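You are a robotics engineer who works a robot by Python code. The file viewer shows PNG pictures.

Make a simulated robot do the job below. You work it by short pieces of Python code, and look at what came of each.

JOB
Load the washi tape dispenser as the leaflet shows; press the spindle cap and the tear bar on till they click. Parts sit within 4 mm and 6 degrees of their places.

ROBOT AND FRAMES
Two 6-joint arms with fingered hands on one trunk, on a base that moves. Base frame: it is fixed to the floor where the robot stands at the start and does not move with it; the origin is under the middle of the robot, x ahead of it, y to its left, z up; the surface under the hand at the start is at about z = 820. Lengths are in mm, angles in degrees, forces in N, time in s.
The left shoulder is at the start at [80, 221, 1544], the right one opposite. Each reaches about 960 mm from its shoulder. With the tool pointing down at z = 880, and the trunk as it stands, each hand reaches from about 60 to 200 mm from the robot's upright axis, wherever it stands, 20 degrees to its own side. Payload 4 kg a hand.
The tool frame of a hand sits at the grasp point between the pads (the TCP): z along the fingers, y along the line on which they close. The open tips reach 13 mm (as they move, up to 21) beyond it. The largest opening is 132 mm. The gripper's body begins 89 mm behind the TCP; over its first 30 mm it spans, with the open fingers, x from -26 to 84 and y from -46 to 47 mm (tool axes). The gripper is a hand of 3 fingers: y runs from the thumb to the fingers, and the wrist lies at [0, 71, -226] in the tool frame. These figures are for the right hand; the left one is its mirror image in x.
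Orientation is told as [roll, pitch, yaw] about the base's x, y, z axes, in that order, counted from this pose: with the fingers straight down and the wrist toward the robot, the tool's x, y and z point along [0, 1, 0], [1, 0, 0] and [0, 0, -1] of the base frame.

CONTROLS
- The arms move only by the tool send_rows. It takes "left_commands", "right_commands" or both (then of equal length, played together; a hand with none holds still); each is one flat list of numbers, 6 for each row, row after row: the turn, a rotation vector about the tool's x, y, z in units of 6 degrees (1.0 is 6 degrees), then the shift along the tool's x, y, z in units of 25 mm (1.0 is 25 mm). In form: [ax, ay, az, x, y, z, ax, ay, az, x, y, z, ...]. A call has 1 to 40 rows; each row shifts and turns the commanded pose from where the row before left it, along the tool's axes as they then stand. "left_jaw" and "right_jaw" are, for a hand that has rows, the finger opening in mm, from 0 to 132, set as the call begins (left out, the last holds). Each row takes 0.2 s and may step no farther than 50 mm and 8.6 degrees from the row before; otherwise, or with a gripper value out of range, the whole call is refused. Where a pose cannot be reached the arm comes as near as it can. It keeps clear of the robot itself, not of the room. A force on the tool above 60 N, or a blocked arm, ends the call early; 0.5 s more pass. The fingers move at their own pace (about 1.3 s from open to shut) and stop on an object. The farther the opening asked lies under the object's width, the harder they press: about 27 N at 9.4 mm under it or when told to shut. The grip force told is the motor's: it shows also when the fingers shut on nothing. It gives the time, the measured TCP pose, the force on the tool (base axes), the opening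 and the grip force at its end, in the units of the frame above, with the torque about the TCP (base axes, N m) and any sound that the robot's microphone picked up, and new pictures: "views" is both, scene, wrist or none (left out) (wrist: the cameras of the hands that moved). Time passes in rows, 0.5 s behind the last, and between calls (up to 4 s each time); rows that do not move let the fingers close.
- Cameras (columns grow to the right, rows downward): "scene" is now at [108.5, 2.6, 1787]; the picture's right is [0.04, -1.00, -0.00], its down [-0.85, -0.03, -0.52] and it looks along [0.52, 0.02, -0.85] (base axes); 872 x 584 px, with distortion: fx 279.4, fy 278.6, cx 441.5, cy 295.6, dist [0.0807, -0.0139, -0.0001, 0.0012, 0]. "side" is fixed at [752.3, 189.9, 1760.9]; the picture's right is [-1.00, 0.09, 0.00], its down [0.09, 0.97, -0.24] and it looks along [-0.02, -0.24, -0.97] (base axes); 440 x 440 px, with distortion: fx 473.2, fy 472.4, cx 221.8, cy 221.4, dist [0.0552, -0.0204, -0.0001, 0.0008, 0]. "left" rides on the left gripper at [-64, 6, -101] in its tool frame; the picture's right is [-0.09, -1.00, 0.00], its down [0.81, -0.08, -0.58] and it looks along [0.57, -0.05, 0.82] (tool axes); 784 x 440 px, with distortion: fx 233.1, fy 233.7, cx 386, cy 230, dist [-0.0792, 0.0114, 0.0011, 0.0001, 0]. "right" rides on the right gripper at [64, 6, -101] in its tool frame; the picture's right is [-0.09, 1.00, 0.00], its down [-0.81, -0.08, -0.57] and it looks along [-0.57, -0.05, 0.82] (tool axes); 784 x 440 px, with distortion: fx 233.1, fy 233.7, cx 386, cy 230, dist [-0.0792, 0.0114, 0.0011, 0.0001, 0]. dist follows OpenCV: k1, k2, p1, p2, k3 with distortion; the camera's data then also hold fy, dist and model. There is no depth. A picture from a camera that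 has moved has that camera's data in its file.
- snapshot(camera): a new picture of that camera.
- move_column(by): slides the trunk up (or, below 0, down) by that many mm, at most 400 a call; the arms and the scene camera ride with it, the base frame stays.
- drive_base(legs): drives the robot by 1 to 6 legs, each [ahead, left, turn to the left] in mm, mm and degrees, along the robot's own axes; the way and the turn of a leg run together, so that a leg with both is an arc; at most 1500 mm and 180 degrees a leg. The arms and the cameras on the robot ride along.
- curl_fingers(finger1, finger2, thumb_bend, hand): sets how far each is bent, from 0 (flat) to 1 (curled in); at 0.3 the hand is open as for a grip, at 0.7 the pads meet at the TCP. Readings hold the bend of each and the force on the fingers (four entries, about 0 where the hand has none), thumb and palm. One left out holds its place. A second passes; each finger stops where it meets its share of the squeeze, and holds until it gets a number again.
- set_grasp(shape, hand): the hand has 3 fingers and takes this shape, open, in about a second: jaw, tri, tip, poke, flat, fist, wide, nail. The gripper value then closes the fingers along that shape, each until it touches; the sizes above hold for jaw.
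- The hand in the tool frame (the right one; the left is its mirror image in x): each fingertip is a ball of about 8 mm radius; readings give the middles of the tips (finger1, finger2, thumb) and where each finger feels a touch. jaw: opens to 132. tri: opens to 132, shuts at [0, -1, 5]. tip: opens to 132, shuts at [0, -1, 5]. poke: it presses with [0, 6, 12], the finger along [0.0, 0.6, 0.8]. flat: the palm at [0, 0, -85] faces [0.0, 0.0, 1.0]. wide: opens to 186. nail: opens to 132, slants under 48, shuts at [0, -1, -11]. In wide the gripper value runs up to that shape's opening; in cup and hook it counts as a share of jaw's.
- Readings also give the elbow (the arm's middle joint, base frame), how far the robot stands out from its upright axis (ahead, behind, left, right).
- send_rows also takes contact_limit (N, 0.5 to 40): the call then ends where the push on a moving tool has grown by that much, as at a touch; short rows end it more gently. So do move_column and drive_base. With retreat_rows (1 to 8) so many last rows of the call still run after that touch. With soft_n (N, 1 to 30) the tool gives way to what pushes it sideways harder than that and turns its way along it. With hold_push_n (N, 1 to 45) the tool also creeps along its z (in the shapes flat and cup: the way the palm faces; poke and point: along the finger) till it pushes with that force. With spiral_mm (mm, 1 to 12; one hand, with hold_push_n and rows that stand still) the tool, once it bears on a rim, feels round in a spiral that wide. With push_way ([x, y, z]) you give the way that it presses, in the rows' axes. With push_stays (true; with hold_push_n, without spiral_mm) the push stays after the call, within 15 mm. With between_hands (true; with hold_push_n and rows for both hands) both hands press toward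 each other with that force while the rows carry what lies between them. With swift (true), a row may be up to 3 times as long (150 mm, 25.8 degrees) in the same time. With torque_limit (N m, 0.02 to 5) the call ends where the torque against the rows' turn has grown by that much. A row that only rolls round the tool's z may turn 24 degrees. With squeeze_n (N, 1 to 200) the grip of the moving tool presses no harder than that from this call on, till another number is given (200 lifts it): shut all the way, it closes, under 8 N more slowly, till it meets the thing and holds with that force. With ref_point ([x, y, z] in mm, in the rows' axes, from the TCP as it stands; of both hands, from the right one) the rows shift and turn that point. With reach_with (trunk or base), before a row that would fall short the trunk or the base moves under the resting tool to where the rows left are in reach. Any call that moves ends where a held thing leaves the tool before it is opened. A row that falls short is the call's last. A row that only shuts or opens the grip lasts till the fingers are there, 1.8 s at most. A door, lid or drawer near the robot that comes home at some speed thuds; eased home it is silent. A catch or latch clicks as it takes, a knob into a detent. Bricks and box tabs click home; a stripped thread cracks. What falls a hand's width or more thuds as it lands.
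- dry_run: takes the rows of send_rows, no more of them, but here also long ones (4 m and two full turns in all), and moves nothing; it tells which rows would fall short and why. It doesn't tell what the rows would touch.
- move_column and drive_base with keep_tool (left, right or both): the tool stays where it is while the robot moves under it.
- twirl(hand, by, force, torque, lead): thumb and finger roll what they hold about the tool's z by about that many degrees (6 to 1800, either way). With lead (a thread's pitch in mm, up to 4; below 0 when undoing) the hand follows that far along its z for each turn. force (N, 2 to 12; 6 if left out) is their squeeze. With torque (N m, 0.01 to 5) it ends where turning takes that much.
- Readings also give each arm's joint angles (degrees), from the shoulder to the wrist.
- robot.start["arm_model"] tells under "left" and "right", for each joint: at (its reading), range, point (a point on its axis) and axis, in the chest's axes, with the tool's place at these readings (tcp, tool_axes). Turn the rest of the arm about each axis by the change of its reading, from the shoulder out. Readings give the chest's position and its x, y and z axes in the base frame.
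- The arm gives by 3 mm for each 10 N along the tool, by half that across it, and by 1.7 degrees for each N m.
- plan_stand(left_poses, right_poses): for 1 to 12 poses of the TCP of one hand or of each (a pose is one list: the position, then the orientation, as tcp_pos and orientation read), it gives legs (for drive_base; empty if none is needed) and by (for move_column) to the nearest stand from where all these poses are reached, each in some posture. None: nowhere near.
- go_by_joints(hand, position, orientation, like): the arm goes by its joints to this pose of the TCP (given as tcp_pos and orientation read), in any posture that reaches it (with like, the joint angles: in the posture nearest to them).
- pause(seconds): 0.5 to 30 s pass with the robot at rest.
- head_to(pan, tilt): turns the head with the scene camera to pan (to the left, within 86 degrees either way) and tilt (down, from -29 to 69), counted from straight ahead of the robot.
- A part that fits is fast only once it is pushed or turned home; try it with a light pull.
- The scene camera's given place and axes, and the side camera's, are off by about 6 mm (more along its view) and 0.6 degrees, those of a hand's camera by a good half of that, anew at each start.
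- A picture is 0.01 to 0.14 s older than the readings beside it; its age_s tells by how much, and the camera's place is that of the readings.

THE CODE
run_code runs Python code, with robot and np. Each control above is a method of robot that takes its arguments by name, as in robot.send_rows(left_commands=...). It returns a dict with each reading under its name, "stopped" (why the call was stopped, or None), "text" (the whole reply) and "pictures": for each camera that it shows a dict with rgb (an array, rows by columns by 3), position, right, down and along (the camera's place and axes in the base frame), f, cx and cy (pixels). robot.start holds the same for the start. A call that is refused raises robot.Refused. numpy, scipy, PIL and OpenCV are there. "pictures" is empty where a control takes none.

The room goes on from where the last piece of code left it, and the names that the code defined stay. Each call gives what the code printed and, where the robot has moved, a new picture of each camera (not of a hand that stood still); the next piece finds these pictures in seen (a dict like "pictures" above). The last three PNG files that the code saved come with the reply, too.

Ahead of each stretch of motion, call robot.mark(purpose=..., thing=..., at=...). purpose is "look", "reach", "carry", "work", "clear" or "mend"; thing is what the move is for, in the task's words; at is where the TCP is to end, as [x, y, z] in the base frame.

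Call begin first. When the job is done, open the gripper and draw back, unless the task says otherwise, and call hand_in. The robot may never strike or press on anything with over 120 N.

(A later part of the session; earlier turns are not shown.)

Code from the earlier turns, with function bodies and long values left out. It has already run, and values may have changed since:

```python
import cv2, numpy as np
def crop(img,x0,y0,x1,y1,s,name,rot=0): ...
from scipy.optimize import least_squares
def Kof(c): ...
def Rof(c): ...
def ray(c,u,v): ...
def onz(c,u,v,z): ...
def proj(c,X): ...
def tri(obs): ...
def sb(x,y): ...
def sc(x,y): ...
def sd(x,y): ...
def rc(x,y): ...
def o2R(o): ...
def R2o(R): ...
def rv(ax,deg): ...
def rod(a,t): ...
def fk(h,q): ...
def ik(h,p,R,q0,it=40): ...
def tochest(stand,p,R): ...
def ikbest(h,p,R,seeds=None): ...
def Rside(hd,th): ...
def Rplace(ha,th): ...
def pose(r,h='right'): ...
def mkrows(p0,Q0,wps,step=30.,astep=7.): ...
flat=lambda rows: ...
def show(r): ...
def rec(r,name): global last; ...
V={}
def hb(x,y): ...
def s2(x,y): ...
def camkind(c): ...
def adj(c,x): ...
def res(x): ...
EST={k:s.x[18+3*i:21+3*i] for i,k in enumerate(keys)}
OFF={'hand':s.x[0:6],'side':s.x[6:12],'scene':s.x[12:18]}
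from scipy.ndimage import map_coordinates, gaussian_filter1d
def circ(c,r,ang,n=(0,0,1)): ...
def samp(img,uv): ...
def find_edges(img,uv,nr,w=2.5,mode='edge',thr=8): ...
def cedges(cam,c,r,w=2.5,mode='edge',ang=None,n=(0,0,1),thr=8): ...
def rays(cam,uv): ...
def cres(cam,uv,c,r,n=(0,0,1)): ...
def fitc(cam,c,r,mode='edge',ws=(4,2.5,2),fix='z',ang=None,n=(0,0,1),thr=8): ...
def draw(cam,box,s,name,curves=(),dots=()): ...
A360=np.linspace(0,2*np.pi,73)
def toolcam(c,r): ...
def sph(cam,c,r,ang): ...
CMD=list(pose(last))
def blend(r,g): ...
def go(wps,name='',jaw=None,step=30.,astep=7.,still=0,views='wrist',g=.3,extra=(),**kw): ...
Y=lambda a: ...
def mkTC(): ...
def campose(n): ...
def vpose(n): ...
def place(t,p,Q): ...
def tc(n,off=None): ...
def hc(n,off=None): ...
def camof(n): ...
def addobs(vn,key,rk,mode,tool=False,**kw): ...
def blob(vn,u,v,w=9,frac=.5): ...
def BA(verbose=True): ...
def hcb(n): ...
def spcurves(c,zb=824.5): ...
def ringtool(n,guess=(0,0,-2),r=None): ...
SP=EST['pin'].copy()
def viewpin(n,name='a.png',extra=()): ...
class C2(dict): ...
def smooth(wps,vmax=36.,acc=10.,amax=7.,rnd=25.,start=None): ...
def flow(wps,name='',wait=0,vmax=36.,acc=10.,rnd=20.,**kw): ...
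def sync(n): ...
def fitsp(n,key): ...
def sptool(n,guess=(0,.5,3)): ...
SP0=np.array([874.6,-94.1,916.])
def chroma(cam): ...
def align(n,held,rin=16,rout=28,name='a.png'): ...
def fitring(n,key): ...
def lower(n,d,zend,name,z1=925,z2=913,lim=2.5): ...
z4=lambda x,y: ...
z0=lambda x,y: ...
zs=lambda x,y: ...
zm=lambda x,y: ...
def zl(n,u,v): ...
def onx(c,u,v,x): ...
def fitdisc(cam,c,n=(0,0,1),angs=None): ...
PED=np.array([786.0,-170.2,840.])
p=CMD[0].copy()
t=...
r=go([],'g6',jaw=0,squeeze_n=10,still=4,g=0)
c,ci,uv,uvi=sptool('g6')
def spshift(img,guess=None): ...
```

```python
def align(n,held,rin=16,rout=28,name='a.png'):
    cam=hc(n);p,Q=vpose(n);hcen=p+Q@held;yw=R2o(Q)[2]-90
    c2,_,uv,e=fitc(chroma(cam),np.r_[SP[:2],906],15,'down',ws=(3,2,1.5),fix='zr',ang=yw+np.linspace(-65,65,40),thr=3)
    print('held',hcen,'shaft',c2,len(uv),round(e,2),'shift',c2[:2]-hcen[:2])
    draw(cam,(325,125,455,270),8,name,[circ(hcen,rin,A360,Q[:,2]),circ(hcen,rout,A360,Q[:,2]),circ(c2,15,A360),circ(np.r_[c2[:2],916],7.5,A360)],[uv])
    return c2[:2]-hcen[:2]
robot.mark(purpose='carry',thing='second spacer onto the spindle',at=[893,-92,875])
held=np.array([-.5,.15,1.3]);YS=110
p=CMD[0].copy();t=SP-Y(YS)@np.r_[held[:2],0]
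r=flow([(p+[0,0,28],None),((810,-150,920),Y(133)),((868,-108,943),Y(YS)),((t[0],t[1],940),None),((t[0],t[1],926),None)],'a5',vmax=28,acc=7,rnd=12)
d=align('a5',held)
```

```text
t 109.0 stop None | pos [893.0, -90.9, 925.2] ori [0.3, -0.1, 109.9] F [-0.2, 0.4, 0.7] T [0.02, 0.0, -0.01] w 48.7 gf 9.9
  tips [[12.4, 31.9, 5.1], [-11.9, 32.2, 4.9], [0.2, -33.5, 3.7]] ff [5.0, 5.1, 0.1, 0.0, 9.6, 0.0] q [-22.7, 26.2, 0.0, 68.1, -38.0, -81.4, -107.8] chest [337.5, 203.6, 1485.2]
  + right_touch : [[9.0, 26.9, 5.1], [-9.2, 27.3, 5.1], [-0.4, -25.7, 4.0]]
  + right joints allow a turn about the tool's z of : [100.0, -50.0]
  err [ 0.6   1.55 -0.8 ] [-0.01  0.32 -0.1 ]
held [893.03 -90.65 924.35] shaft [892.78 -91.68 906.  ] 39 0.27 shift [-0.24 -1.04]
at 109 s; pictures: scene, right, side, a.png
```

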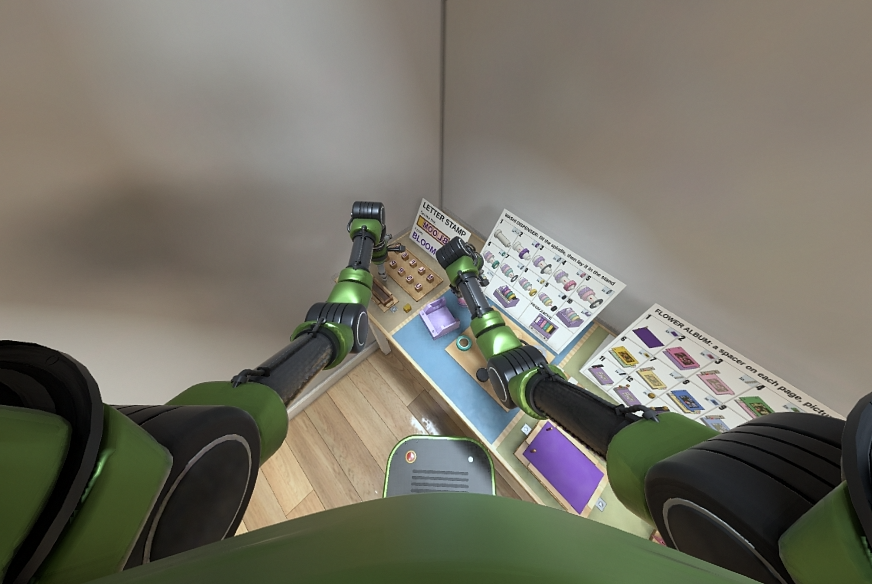

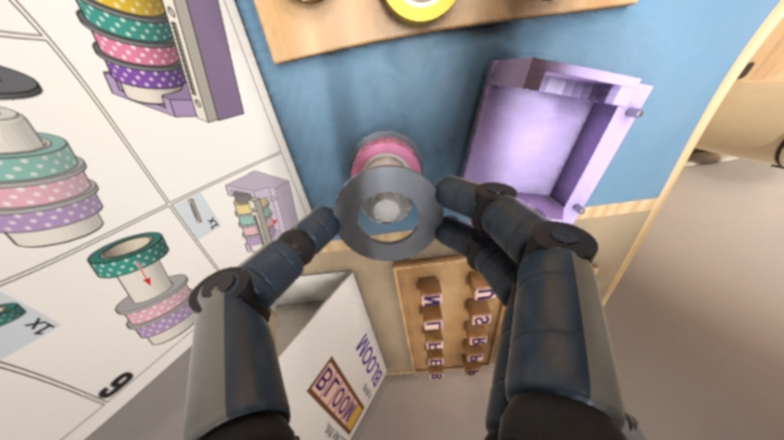

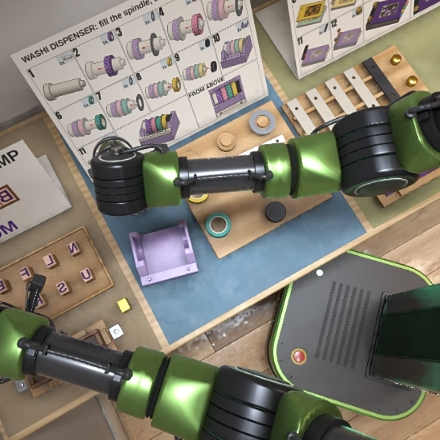

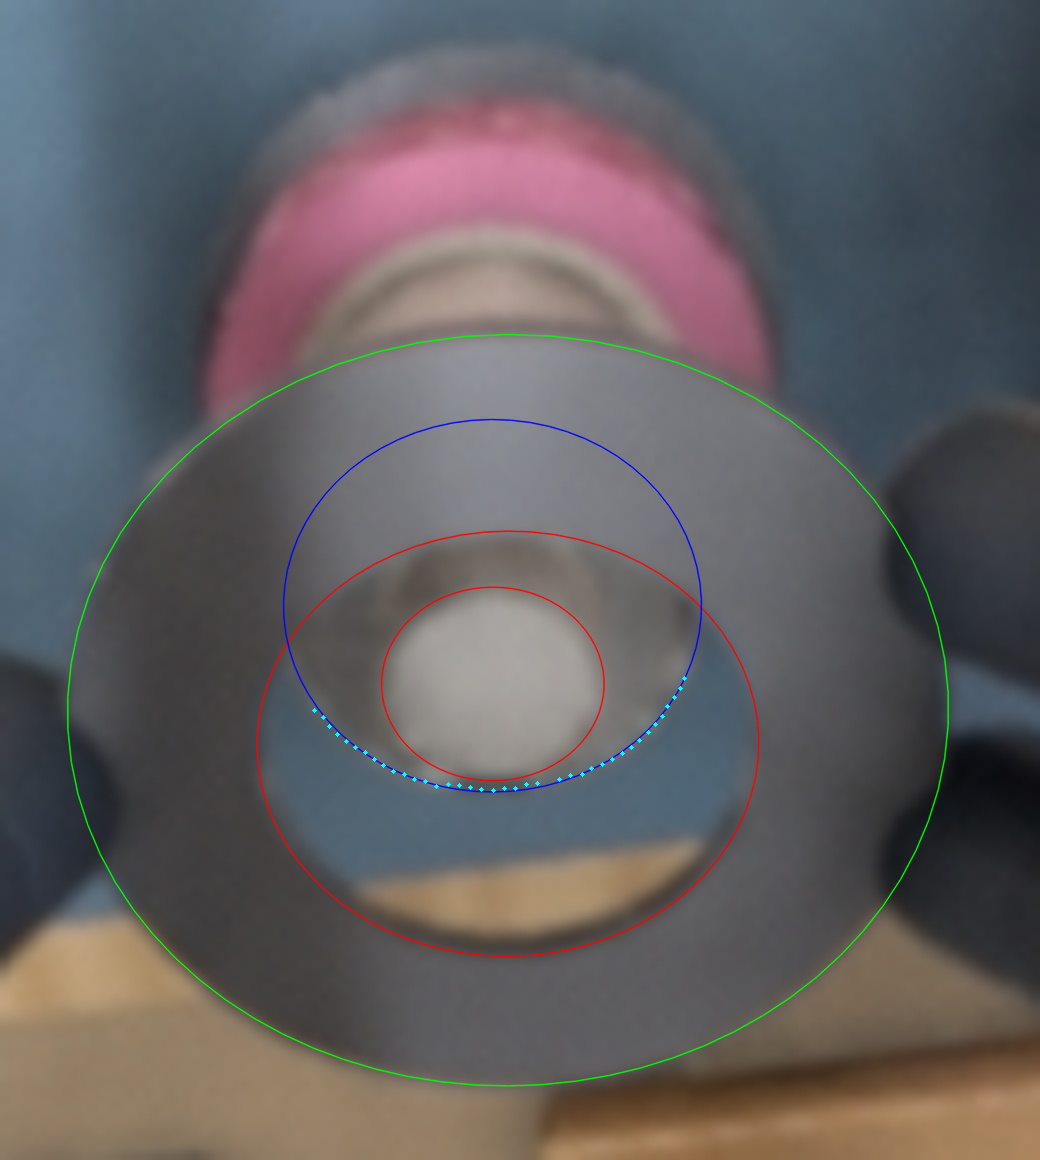

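```python
r=lower('a5',d+[.1,.1],873.8,'d5',z1=915,z2=906)
```

```text
t 112.6 stop None | pos [893.7, -92.8, 873.9] ori [0.3, -0.1, 109.9] F [0.6, 0.5, 0.1] T [0.02, -0.02, 0.0] w 48.7 gf 10.0
  tips [[12.4, 31.9, 5.1], [-11.9, 32.2, 4.9], [0.2, -33.5, 3.7]] ff [4.8, 5.3, 0.0, 0.0, 9.6, 0.0] q [-22.5, 27.4, 0.0, 57.6, -39.2, -73.9, -101.9] chest [337.7, 203.6, 1485.2]
  + right_touch : [[8.9, 27.1, 4.6], [-9.3, 26.9, 4.7], [-0.3, -26.0, 3.6]]
  + right joints allow a turn about the tool's z of : [50.0, -50.0]
  err [ 1.43 -0.9   0.1 ] [-0.02 -0.05  0.02]
[892.63 -93.19 873.93]
at 113 s; pictures: scene, right, side
```

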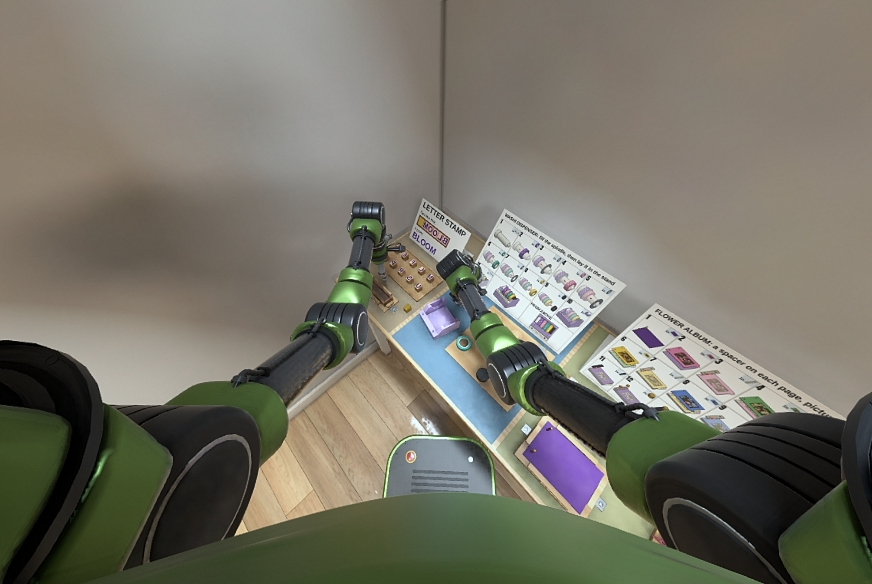

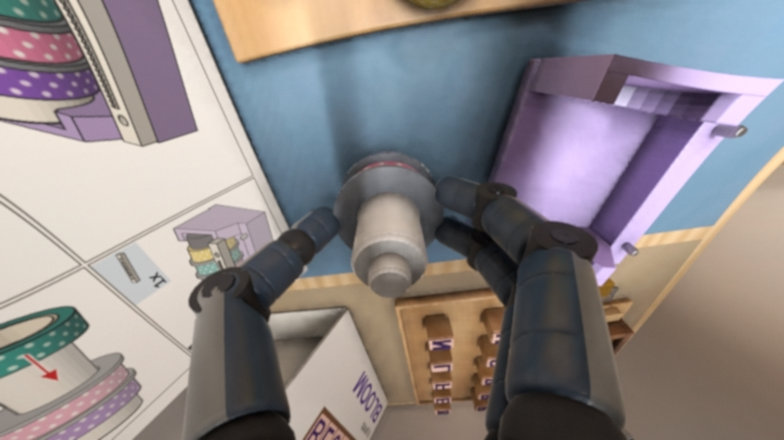

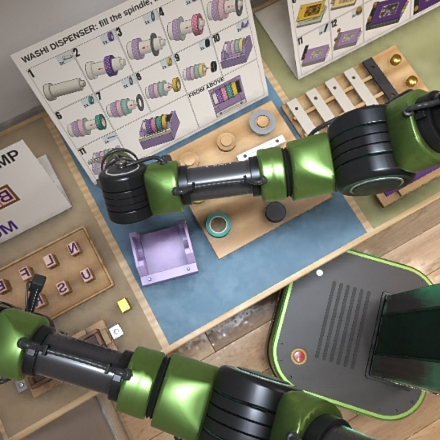

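```python
sync('d5')
robot.mark(purpose='clear',thing='second spacer',at=[893,-92,925])
r=flow([((892.6,-92.6,922),None)],'r6',wait=1,jaw=61,views='none',g=0.)
robot.mark(purpose='reach',thing='teal tape roll',at=[738.2,-27.3,844])
e=EST['teal']
r=flow([((882,-92,938),None),((760,-52,928),Y(100)),((e[0],e[1]-.5,905),None),((e[0],e[1]-.5,866),None)],'h14',vmax=42,acc=11,rnd=15)
c=fitring('h14','teal');SP[:2]=SP0[:2]+spshift(robot.snapshot(camera='side')['pictures']['side']['rgb'])
```

```text
t 114.9 stop None | pos [892.5, -91.8, 921.5] ori [0.3, -0.1, 109.9] F [-0.3, 0.1, -0.5] T [0.0, 0.03, -0.04] w 60.2 gf 0.0
  tips [[12.6, 37.2, 5.3], [-12.3, 38.0, 5.1], [-0.1, -39.5, 4.1]] ff [0.0, 0.0, 0.0, 0.0, 0.1, 0.0] q [-22.6, 26.1, 0.0, 67.7, -38.0, -80.7, -107.4] chest [337.7, 203.7, 1485.2]
  + right joints allow a turn about the tool's z of : [90.0, -50.0]
  err [-0.1  0.8 -0.5] [ 0.   -0.01  0.  ]
t 117.1 stop None | pos [738.6, -26.8, 865.9] ori [-0.2, 0.3, 100.2] F [-1.4, -0.2, 0.2] T [-0.01, 0.02, -0.02] w 60.2 gf 0.0
  tips [[12.6, 37.2, 5.3], [-12.3, 38.0, 5.1], [-0.1, -39.5, 4.1]] ff [0.0, 0.0, 0.0, 0.1, 0.0, 0.0] q [-32.5, 3.7, 0.0, 89.2, -40.3, -92.1, -91.4] chest [335.8, 202.4, 1485.2]
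  + right joints allow a turn about the tool's z of : [40.0, -70.0]
  err [ 0.39  0.98 -0.1 ] [-0.26 -0.25  0.2 ]
teal [738.51 -26.31 845.63] 17.07 48 0.07 was [738.21 -27.28 845.63]
spindle at [892.34 -92.3 ] rms 11.2
at 117 s; pictures: scene, right, side
```

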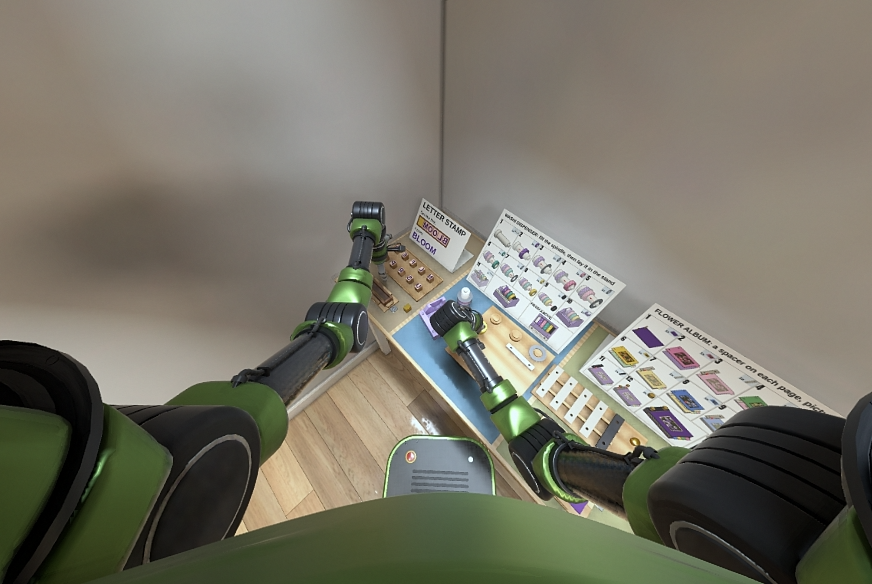

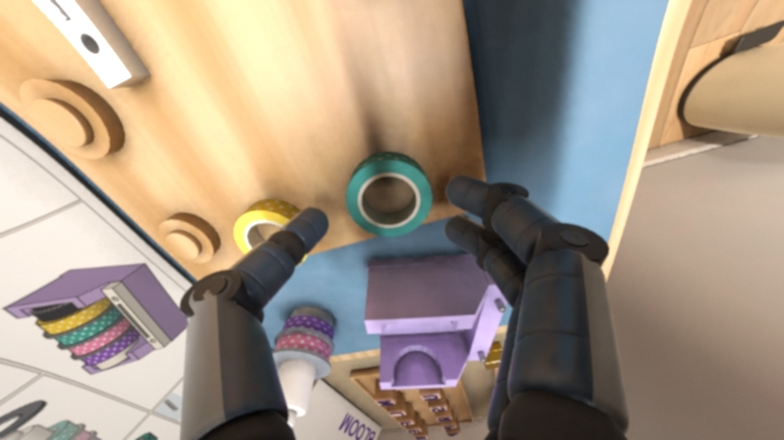

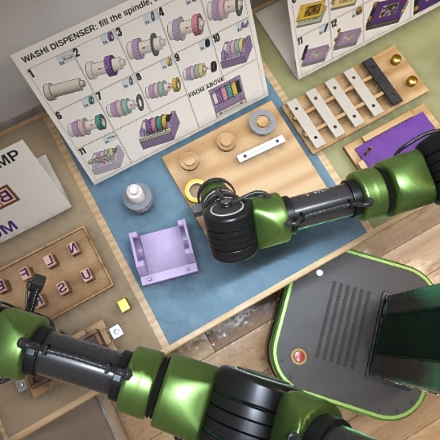

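```python
sync('h14');t=c-Y(100)@[0,.4,0]
r=flow([((t[0],t[1],855),Y(100)),((t[0],t[1],844.3),None)],'h15',acc=6,rnd=2,views='none')
r=go([],'g7',jaw=0,squeeze_n=12,still=3,g=0)
held=ringtool('g7')[0];print(held,vpose('g7')[0])
```

```text
t 118.1 stop None | pos [738.1, -27.1, 844.5] ori [-0.2, 0.3, 100.2] F [-0.4, -0.2, 0.0] T [0.01, 0.03, 0.01] w 60.2 gf 0.1
  tips [[12.6, 37.2, 5.3], [-12.3, 38.0, 5.1], [-0.1, -39.5, 4.1]] ff [0.1, 0.0, 0.0, 0.0, 0.0, 0.1] q [-32.5, 4.0, 0.0, 85.2, -40.2, -89.3, -89.1] chest [335.9, 202.4, 1485.2]
  + right joints allow a turn about the tool's z of : [50.0, -70.0]
  err [-0.48 -0.4   0.2 ] [-0.26 -0.25  0.2 ]
t 119.7 stop None | pos [737.7, -27.4, 844.4] ori [0.4, -0.2, 99.8] F [-0.8, -0.4, 0.2] T [0.04, -0.01, -0.01] w 43.7 gf 12.1
  tips [[11.6, 29.5, 5.4], [-11.5, 29.7, 5.4], [0.0, -29.0, 3.9]] ff [5.5, 6.3, 0.1, 0.0, 11.7, 0.0] q [-32.3, 4.4, 0.0, 84.8, -40.0, -89.8, -89.1] chest [335.9, 202.4, 1485.2]
  + left_mean force : [-0.2, -0.12, 0.06]
  + right_mean force : [-0.03, -0.01, -0.08]
  + right_touch : [[8.2, 24.4, 4.4], [-10.7, 25.1, 4.9], [-1.1, -23.2, 4.2]]
  + right joints allow a turn about the tool's z of : [50.0, -70.0]
  err [-0.74 -0.58  0.04] [ 0.21  0.5  -0.26]
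[-1.01  0.65 -2.15] [737.36 -27.24 844.26]
at 120 s; pictures: scene, right, side
```

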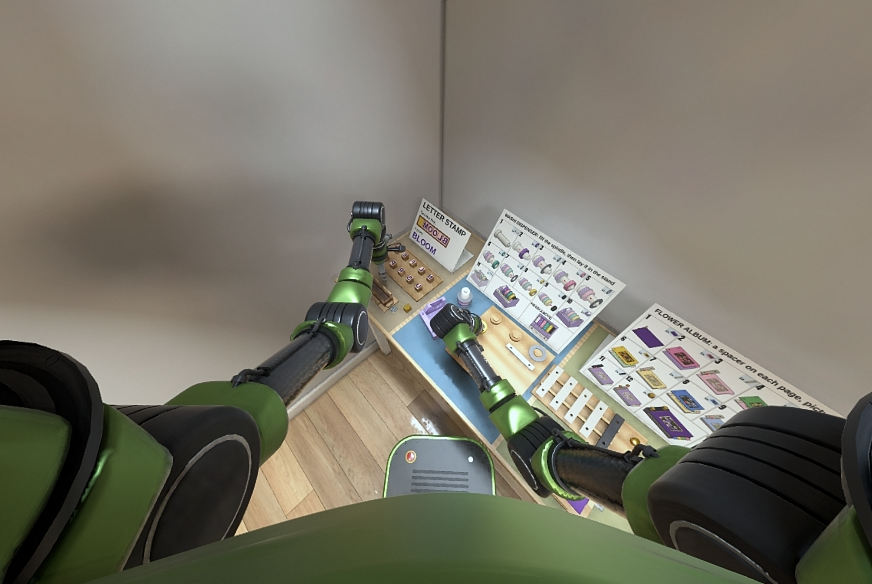

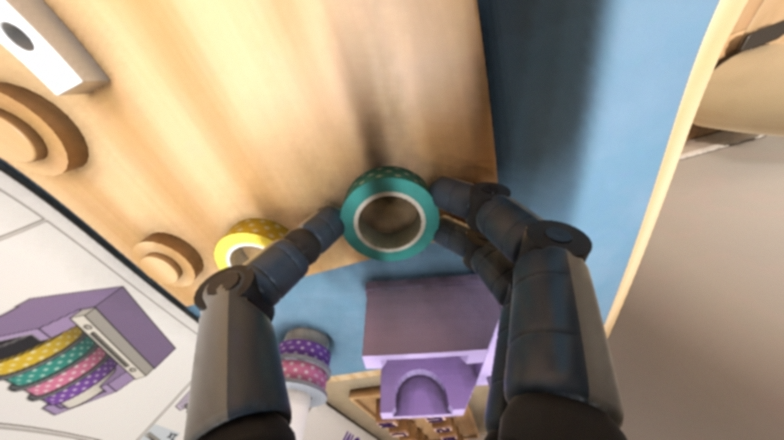

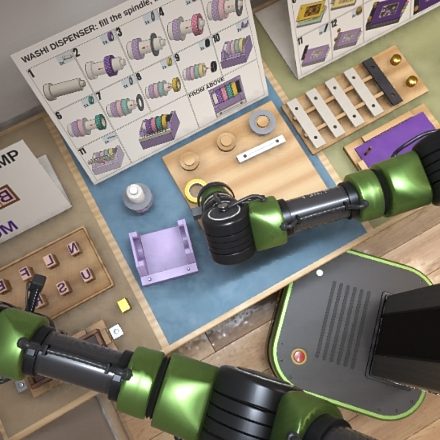

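```python
robot.mark(purpose='carry',thing='teal tape roll onto the spindle',at=[893,-92,886])
sync('g7');p=CMD[0].copy();YS=103;t=SP-Y(YS)@np.r_[held[:2],0]
r=flow([(p+[0,0,45],None),((755,-45,930),None),((850,-85,946),Y(YS)),((t[0],t[1],944),None),((t[0],t[1],933),None)],'a6',vmax=34,acc=9,rnd=13)
held=ringtool('a6')[0];print(held)
d=align('a6',held,17.07,24.6)
```

```text
t 122.7 stop None | pos [893.0, -93.9, 932.6] ori [-0.3, 0.2, 103.2] F [-0.3, -0.3, -0.3] T [-0.03, 0.01, 0.02] w 43.4 gf 11.9
  tips [[11.6, 29.5, 5.4], [-11.5, 29.7, 5.4], [-0.1, -29.6, 4.3]] ff [5.2, 6.4, 0.0, 0.0, 11.4, 0.0] q [-22.7, 27.1, 0.0, 68.0, -39.2, -85.6, -102.5] chest [336.2, 202.4, 1485.0]
  + right_touch : [[7.8, 24.1, 5.3], [-11.7, 24.0, 5.0], [-1.3, -23.4, 4.2]]
  + right joints allow a turn about the tool's z of : [280.0, -60.0]
  err [ 1.5  -0.74 -0.4 ] [-0.13 -0.34  0.2 ]
[-1.87  0.55 -0.92]
held [894.39 -92.29 933.6 ] shaft [891.73 -91.97 906.  ] 39 0.22 shift [-2.66  0.32]
at 123 s; pictures: scene, right, side, a.png
```

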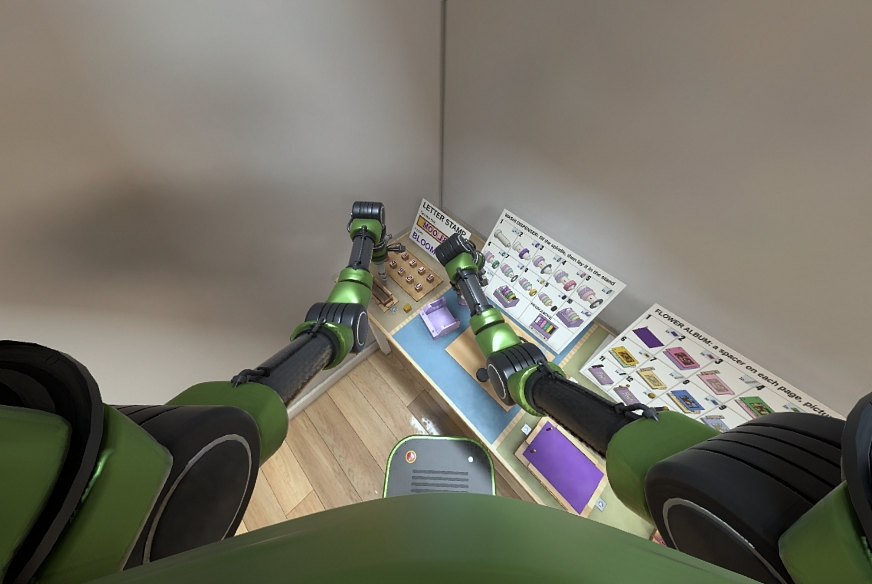

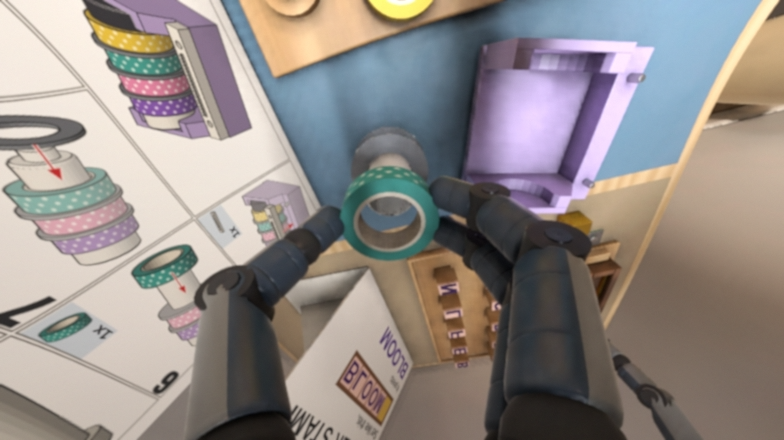

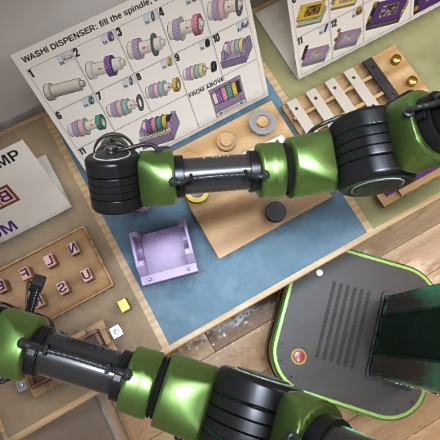

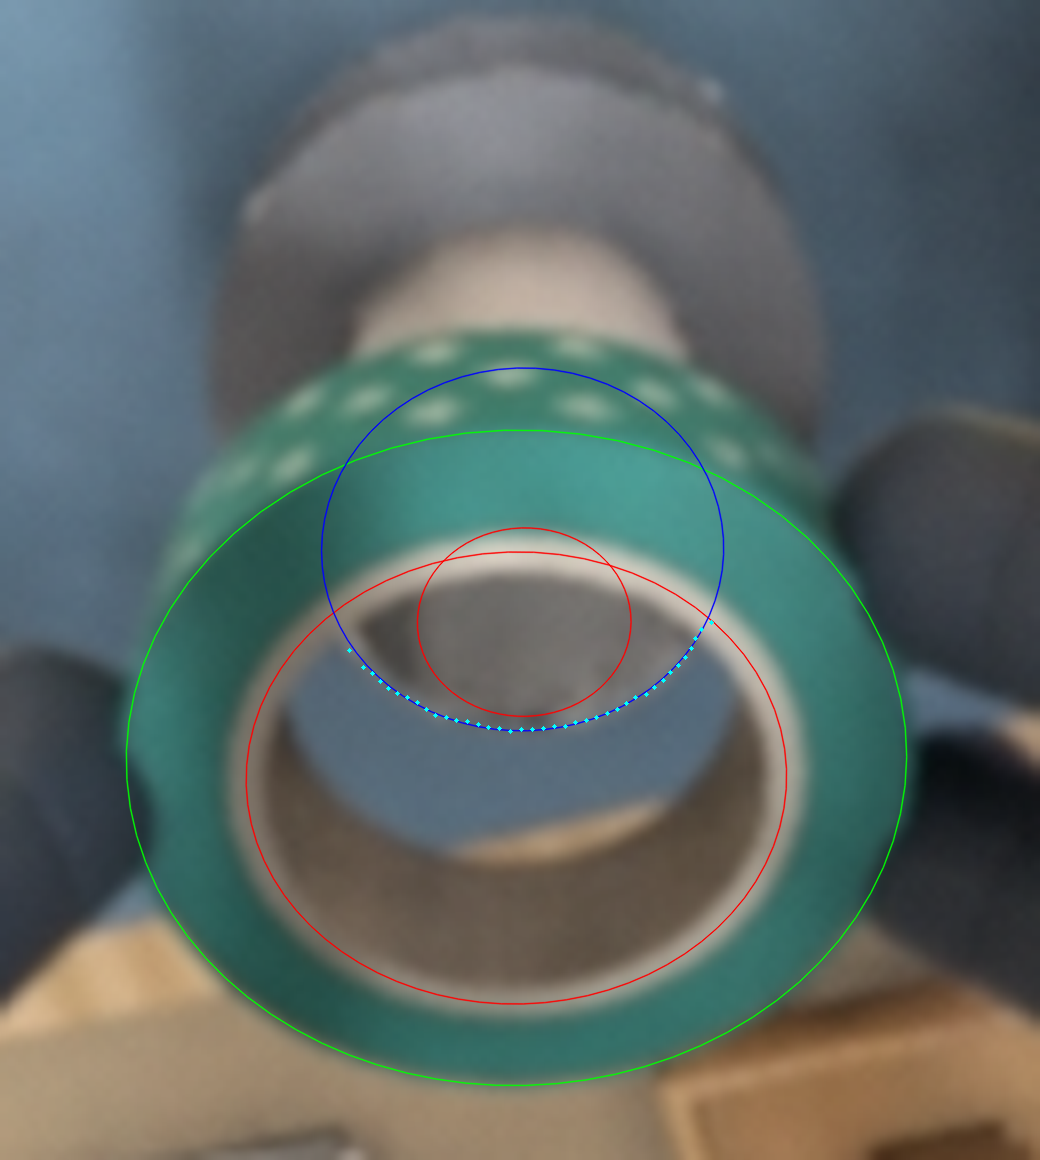

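```python
r=lower('a6',np.array([-2.3,.3]),886.2,'d6')
```

```text
t 126.1 stop None | pos [889.7, -92.2, 886.9] ori [-0.2, 0.1, 103.3] F [0.0, 0.1, -0.2] T [0.0, 0.02, 0.02] w 43.4 gf 12.3
  tips [[11.6, 29.5, 5.4], [-11.5, 29.7, 5.4], [-0.1, -29.6, 4.3]] ff [5.3, 6.4, 0.0, 0.0, 11.3, 0.0] q [-22.9, 27.4, 0.0, 59.8, -39.8, -79.5, -97.5] chest [336.2, 202.4, 1485.0]
  + right_touch : [[8.2, 24.5, 5.4], [-11.2, 24.5, 5.0], [-0.3, -22.6, 3.8]]
  + right joints allow a turn about the tool's z of : [60.0, -60.0]
  err [-0.51  0.76  0.7 ] [0.02 0.09 0.11]
[889.73 -92.34 886.82]
at 126 s; pictures: scene, right, side
```

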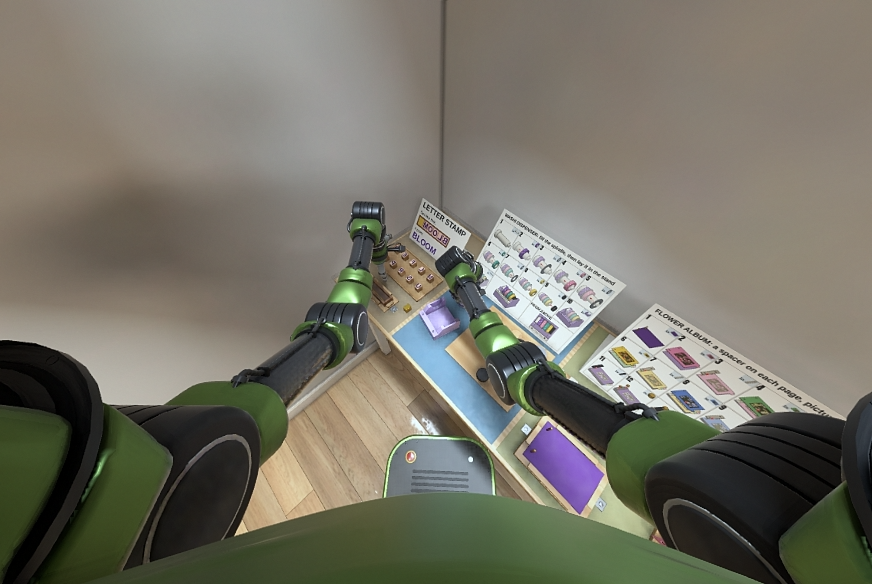

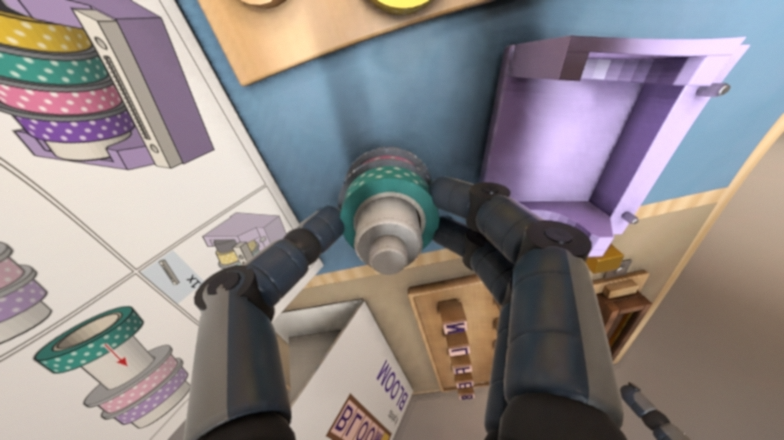

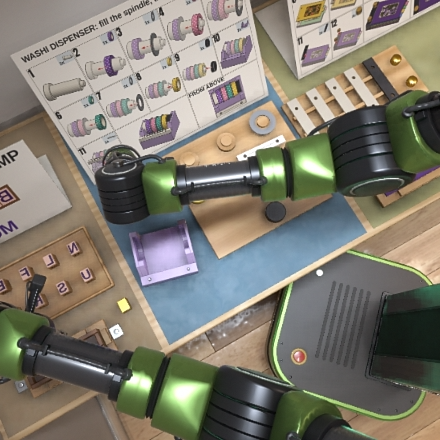

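```python
sync('d6')
robot.mark(purpose='clear',thing='teal tape roll',at=[891,-92,922])
r=flow([((890.5,-92.4,920),None)],'r7',wait=1,jaw=60.5,views='none',g=0.)
robot.mark(purpose='reach',thing='third spacer',at=[624.4,-240.7,845])
e=EST['sp3']
wp=[((878,-96,936),None),((670,-205,912),Y(62)),((e[0],e[1],885),Y(55)),((e[0],e[1],864),None)]
print(robot.dry_run(right_commands=flat(mkrows(CMD[0],CMD[1],smooth(wp,45,12),astep=8.5)))['text'])
r=flow(wp,'h16',vmax=45,acc=12,rnd=15)
c,uv=fitsp('h16','sp3');SP[:2]=SP0[:2]+spshift(robot.snapshot(camera='side')['pictures']['side']['rgb'])
```

```text
t 128.3 stop None | pos [890.1, -92.3, 919.0] ori [-0.3, 0.0, 103.5] F [-0.8, 0.3, 0.2] T [0.01, 0.01, -0.02] w 59.9 gf 0.0
  tips [[11.7, 37.6, 4.8], [-11.5, 38.1, 6.4], [0.0, -38.5, 3.7]] ff [0.1, 0.0, 0.0, 0.0, 0.1, 0.1] q [-22.8, 26.7, 0.0, 66.5, -39.2, -84.0, -101.4] chest [336.2, 202.4, 1485.0]
  + right joints allow a turn about the tool's z of : [280.0, -60.0]
  err [-0.4  0.1 -1. ] [ 0.1  -0.05  0.16]
every row is in reach
right fingertips at the last pose, as now bent (base frame): [[636.0, -203.0, 858.0], [656.0, -217.0, 858.0], [601.0, -273.0, 859.0]]
t 131.2 stop None | pos [622.7, -239.7, 861.9] ori [-0.1, -0.1, 54.7] F [-1.6, 0.3, 0.4] T [-0.01, -0.01, 0.03] w 59.9 gf 0.1
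  tips [[11.7, 37.6, 4.8], [-11.5, 38.1, 6.4], [0.0, -38.5, 3.7]] ff [0.0, 0.1, 0.0, 0.2, 0.1, 0.0] q [2.0, -1.6, 0.0, 94.8, -39.7, -99.5, -83.1] chest [335.7, 203.2, 1484.1]
  + right joints allow a turn about the tool's z of : [20.0, -80.0]
  err [-1.72  1.04 -2.1 ] [ 0.02 -0.14 -0.3 ]
sp3 [ 623.37 -240.1   843.09] 27.96 47 0.17 was [ 624.42 -240.74  843.09]
spindle at [891.2  -91.92] rms 8.2
at 131 s; pictures: scene, right, side
```

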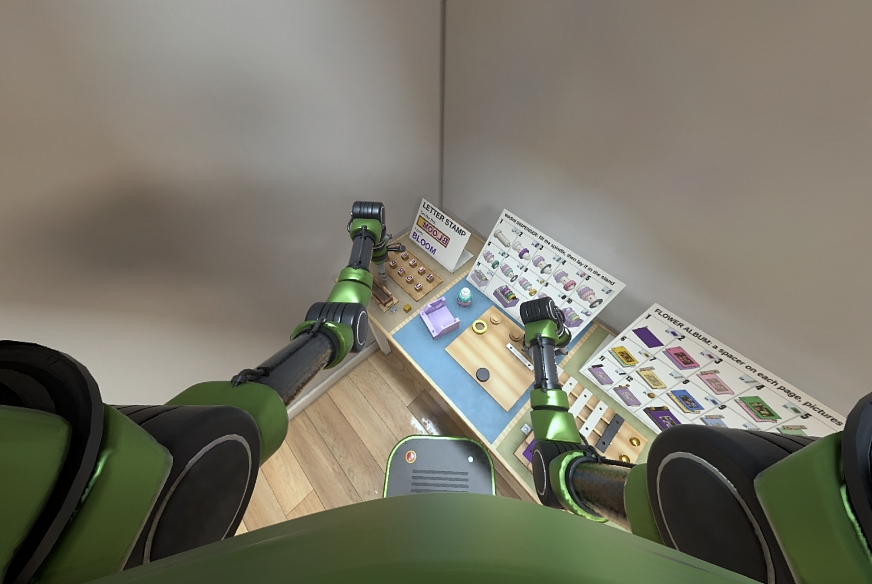

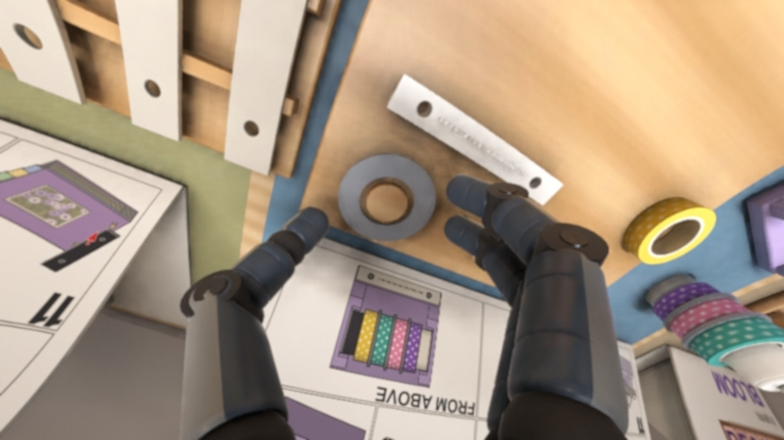

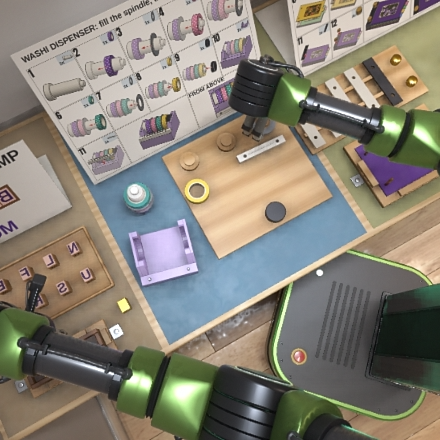

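```python
sync('h16');t=c-Y(55)@[0,.1,0]
r=flow([((t[0],t[1],852),Y(55)),((t[0],t[1],845.0),None)],'h17',acc=5,rnd=2)
c,ci,uv,uvi=sptool('h17')
if abs(c[2]-1.9)<1.3 and np.abs(c[:2]).max()<2.5:
    r=go([],'g8',jaw=0,squeeze_n=10,still=4,g=0)
    c2,ci,uv,uvi=sptool('g8');held=(c2+ci)/2
```

```text
t 132.2 stop None | pos [624.4, -241.0, 847.0] ori [0.0, 0.0, 55.2] F [0.6, -0.6, 0.2] T [0.0, 0.01, 0.02] w 59.9 gf 0.0
  tips [[11.7, 37.6, 4.8], [-11.5, 38.1, 6.4], [0.0, -38.5, 3.7]] ff [0.0, 0.1, 0.0, 0.0, 0.1, 0.1] q [2.2, -1.4, 0.0, 91.8, -39.5, -96.9, -82.0] chest [335.8, 203.0, 1484.0]
  + right joints allow a turn about the tool's z of : [30.0, -80.0]
  err [ 1.08 -0.82  2.  ] [0.  0.  0.2]
spacer in tool [-0.19  0.91  2.94] 46 0.18 hole [-0.12  0.88  2.94] 15.75 48 0.12
t 133.7 stop None | pos [624.0, -241.3, 845.3] ori [0.0, 0.0, 55.2] F [-0.1, 0.7, 1.0] T [-0.02, -0.02, 0.01] w 48.7 gf 10.5
  tips [[11.9, 31.9, 5.4], [-12.7, 32.6, 4.3], [-0.3, -32.8, 3.8]] ff [4.7, 5.3, 0.0, 0.1, 9.5, 0.0] q [2.2, -1.4, 0.0, 91.7, -39.5, -96.8, -81.9] chest [335.7, 203.1, 1484.0]
  + left_mean force : [-0.08, -0.06, 0.02]
  + right_mean force : [0.03, -0.04, -0.09]
  + right_touch : [[8.7, 27.2, 4.8], [-8.3, 26.6, 4.8], [0.4, -26.6, 4.1]]
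  + right joints allow a turn about the tool's z of : [30.0, -80.0]
  err [ 0.36 -0.87 -0.3 ] [0.   0.   0.14]
spacer in tool [-0.01 -0.02  1.62] 37 0.14 hole [ 0.09 -0.07  1.62] 15.73 47 0.16
at 134 s; pictures: scene, right, side
```

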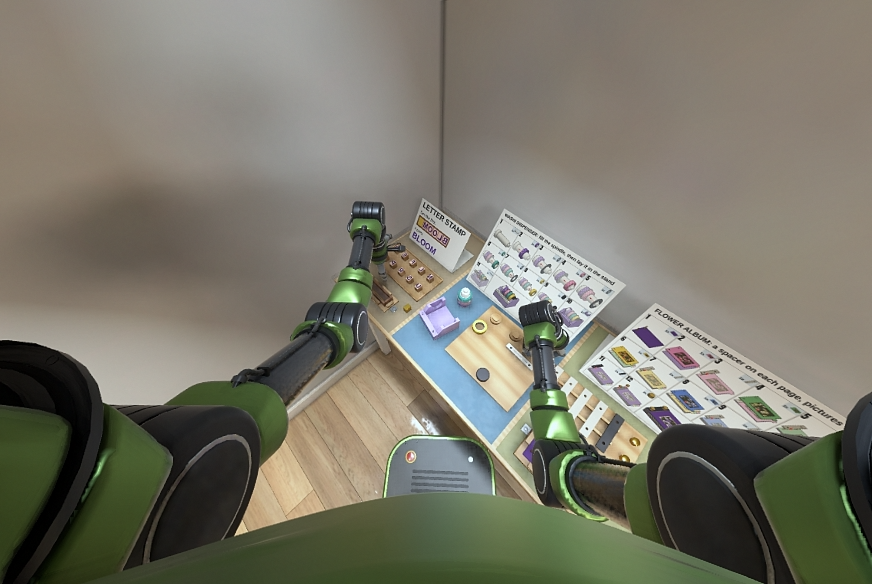

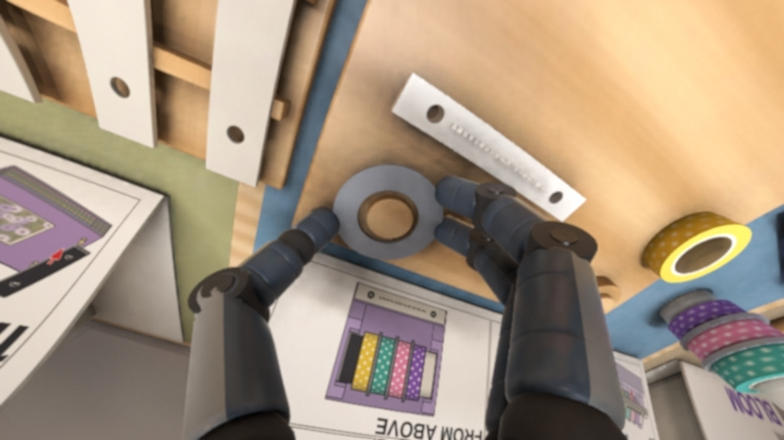

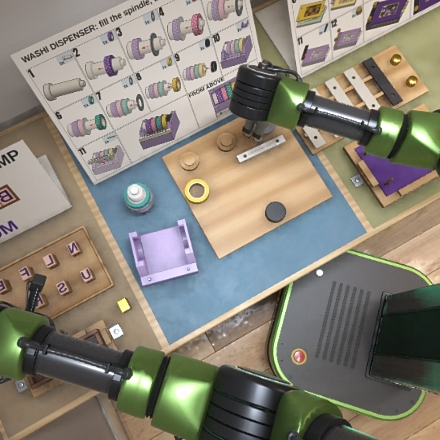

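```python
robot.mark(purpose='carry',thing='third spacer onto the spindle',at=[891,-92,892])
p=CMD[0].copy();YS=100;t=SP-Y(YS)@np.r_[held[:2],0]
r=flow([(p+[0,0,27],None),((750,-155,885),Y(82)),((825,-118,936),Y(95)),((870,-100,943),Y(YS)),((t[0],t[1],940),None),((t[0],t[1],926),None)],'a7',vmax=30,acc=7,rnd=12)
d=align('a7',held)
```

```text
t 137.3 stop None | pos [891.7, -92.4, 926.4] ori [0.2, 0.0, 100.0] F [0.2, 0.4, 0.0] T [-0.01, -0.02, -0.01] w 49.1 gf 10.2
  tips [[11.9, 31.9, 5.4], [-12.7, 32.6, 4.3], [-0.3, -32.8, 3.8]] ff [4.6, 5.2, 0.0, 0.1, 8.9, 0.0] q [-22.9, 28.0, 0.0, 65.5, -39.5, -86.9, -99.1] chest [336.2, 202.7, 1484.7]
  + right_touch : [[9.3, 27.1, 5.6], [-9.3, 26.5, 5.3], [0.2, -27.0, 5.2]]
  + right joints allow a turn about the tool's z of : [90.0, -60.0]
  err [ 0.47 -0.53  0.4 ] [-0.03  0.2  -0.  ]
held [891.27 -92.32 924.53] shaft [890.85 -91.99 906.  ] 36 0.22 shift [-0.42  0.33]
at 137 s; pictures: scene, right, side, a.png
```

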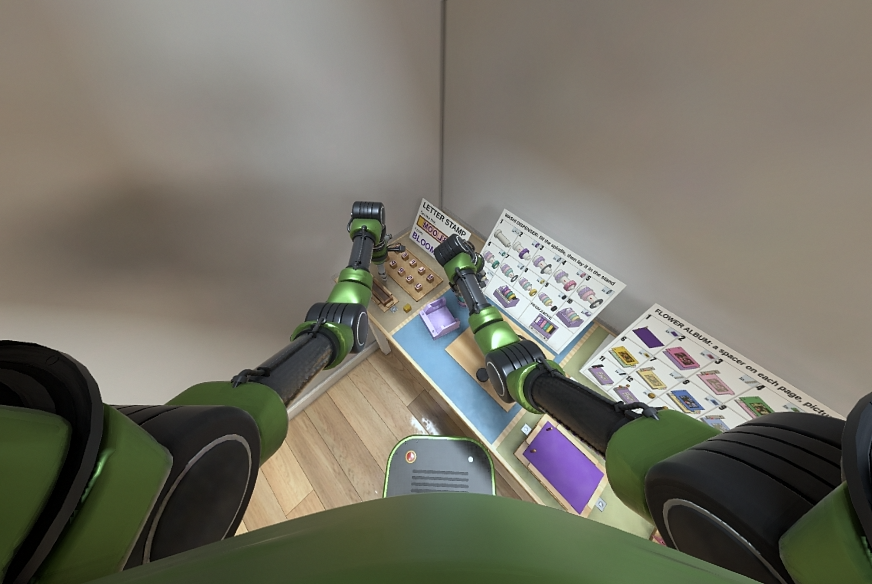

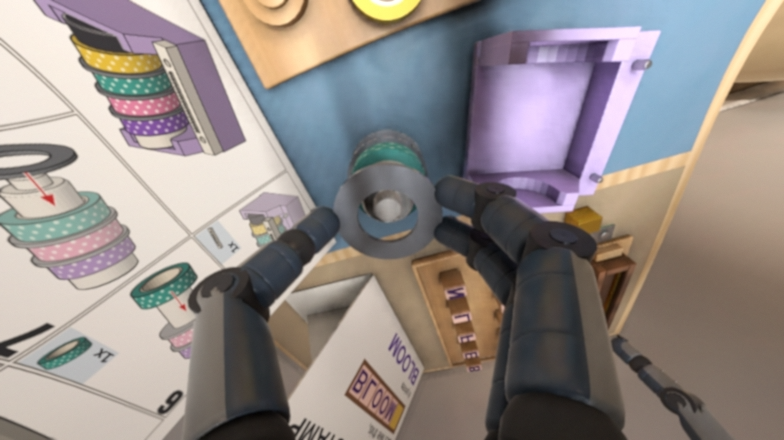

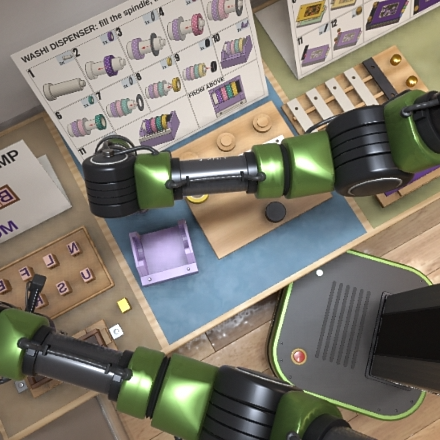

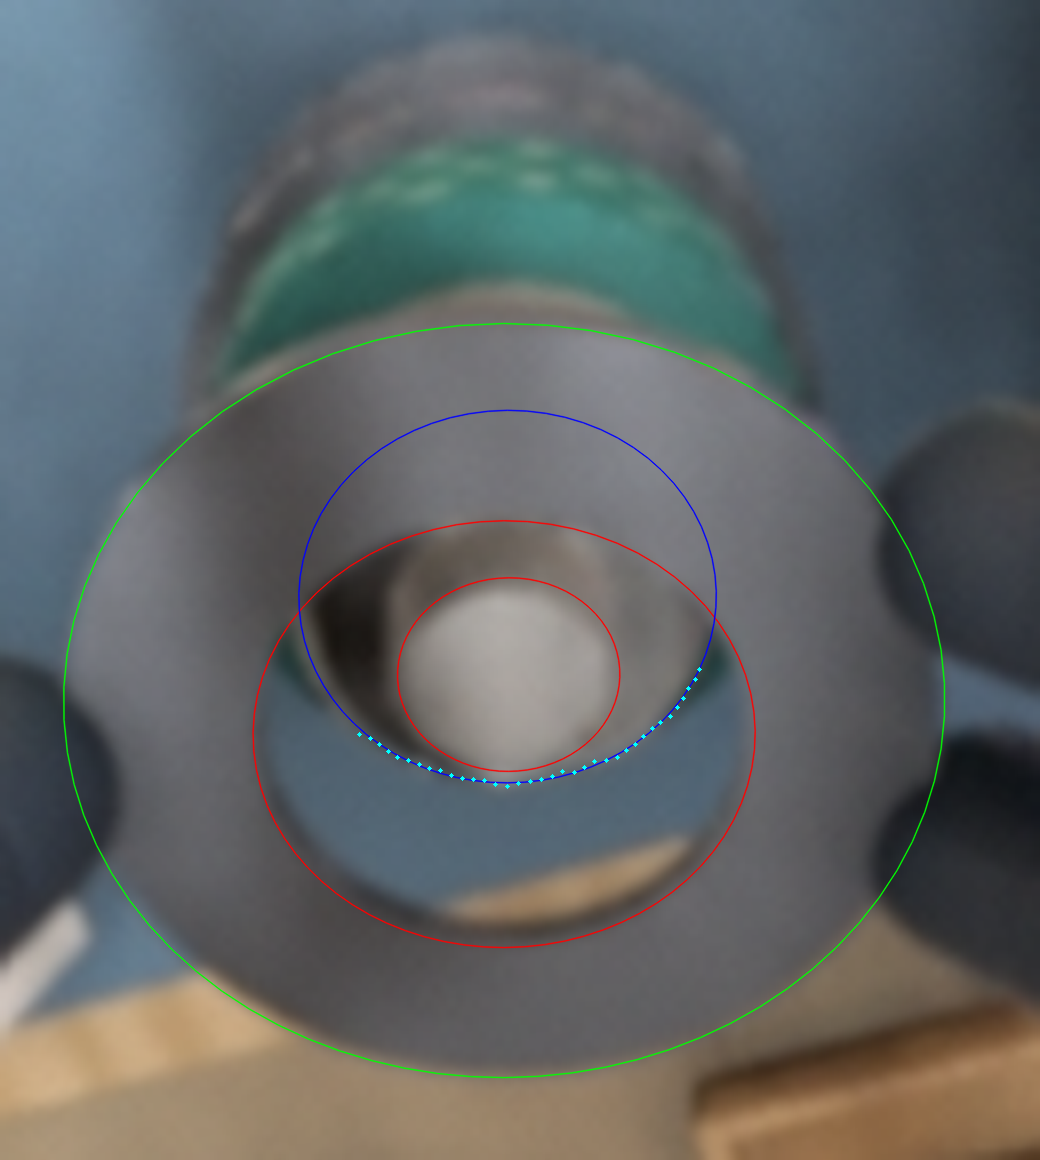

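```python
r=lower('a7',d+[.3,-.1],891.5,'d7',z1=915,z2=906)
```

```text
t 140.3 stop None | pos [892.2, -91.2, 891.5] ori [0.1, 0.1, 100.0] F [-0.4, -0.7, 0.8] T [0.03, 0.0, 0.0] w 49.0 gf 9.6
  tips [[11.9, 31.9, 5.4], [-12.7, 32.6, 4.3], [-0.3, -32.8, 3.8]] ff [5.0, 5.1, 0.1, 0.0, 10.0, 0.1] q [-22.9, 28.7, 0.0, 58.5, -39.9, -82.0, -95.0] chest [336.2, 202.8, 1484.7]
  + right_touch : [[9.5, 27.2, 5.2], [-9.6, 26.9, 4.7], [0.2, -26.8, 3.8]]
  + right joints allow a turn about the tool's z of : [60.0, -60.0]
  err [1.22 0.84 0.  ] [-0.14 -0.09  0.07]
[891.65 -91.83 890.9 ]
at 140 s; pictures: scene, right, side
```

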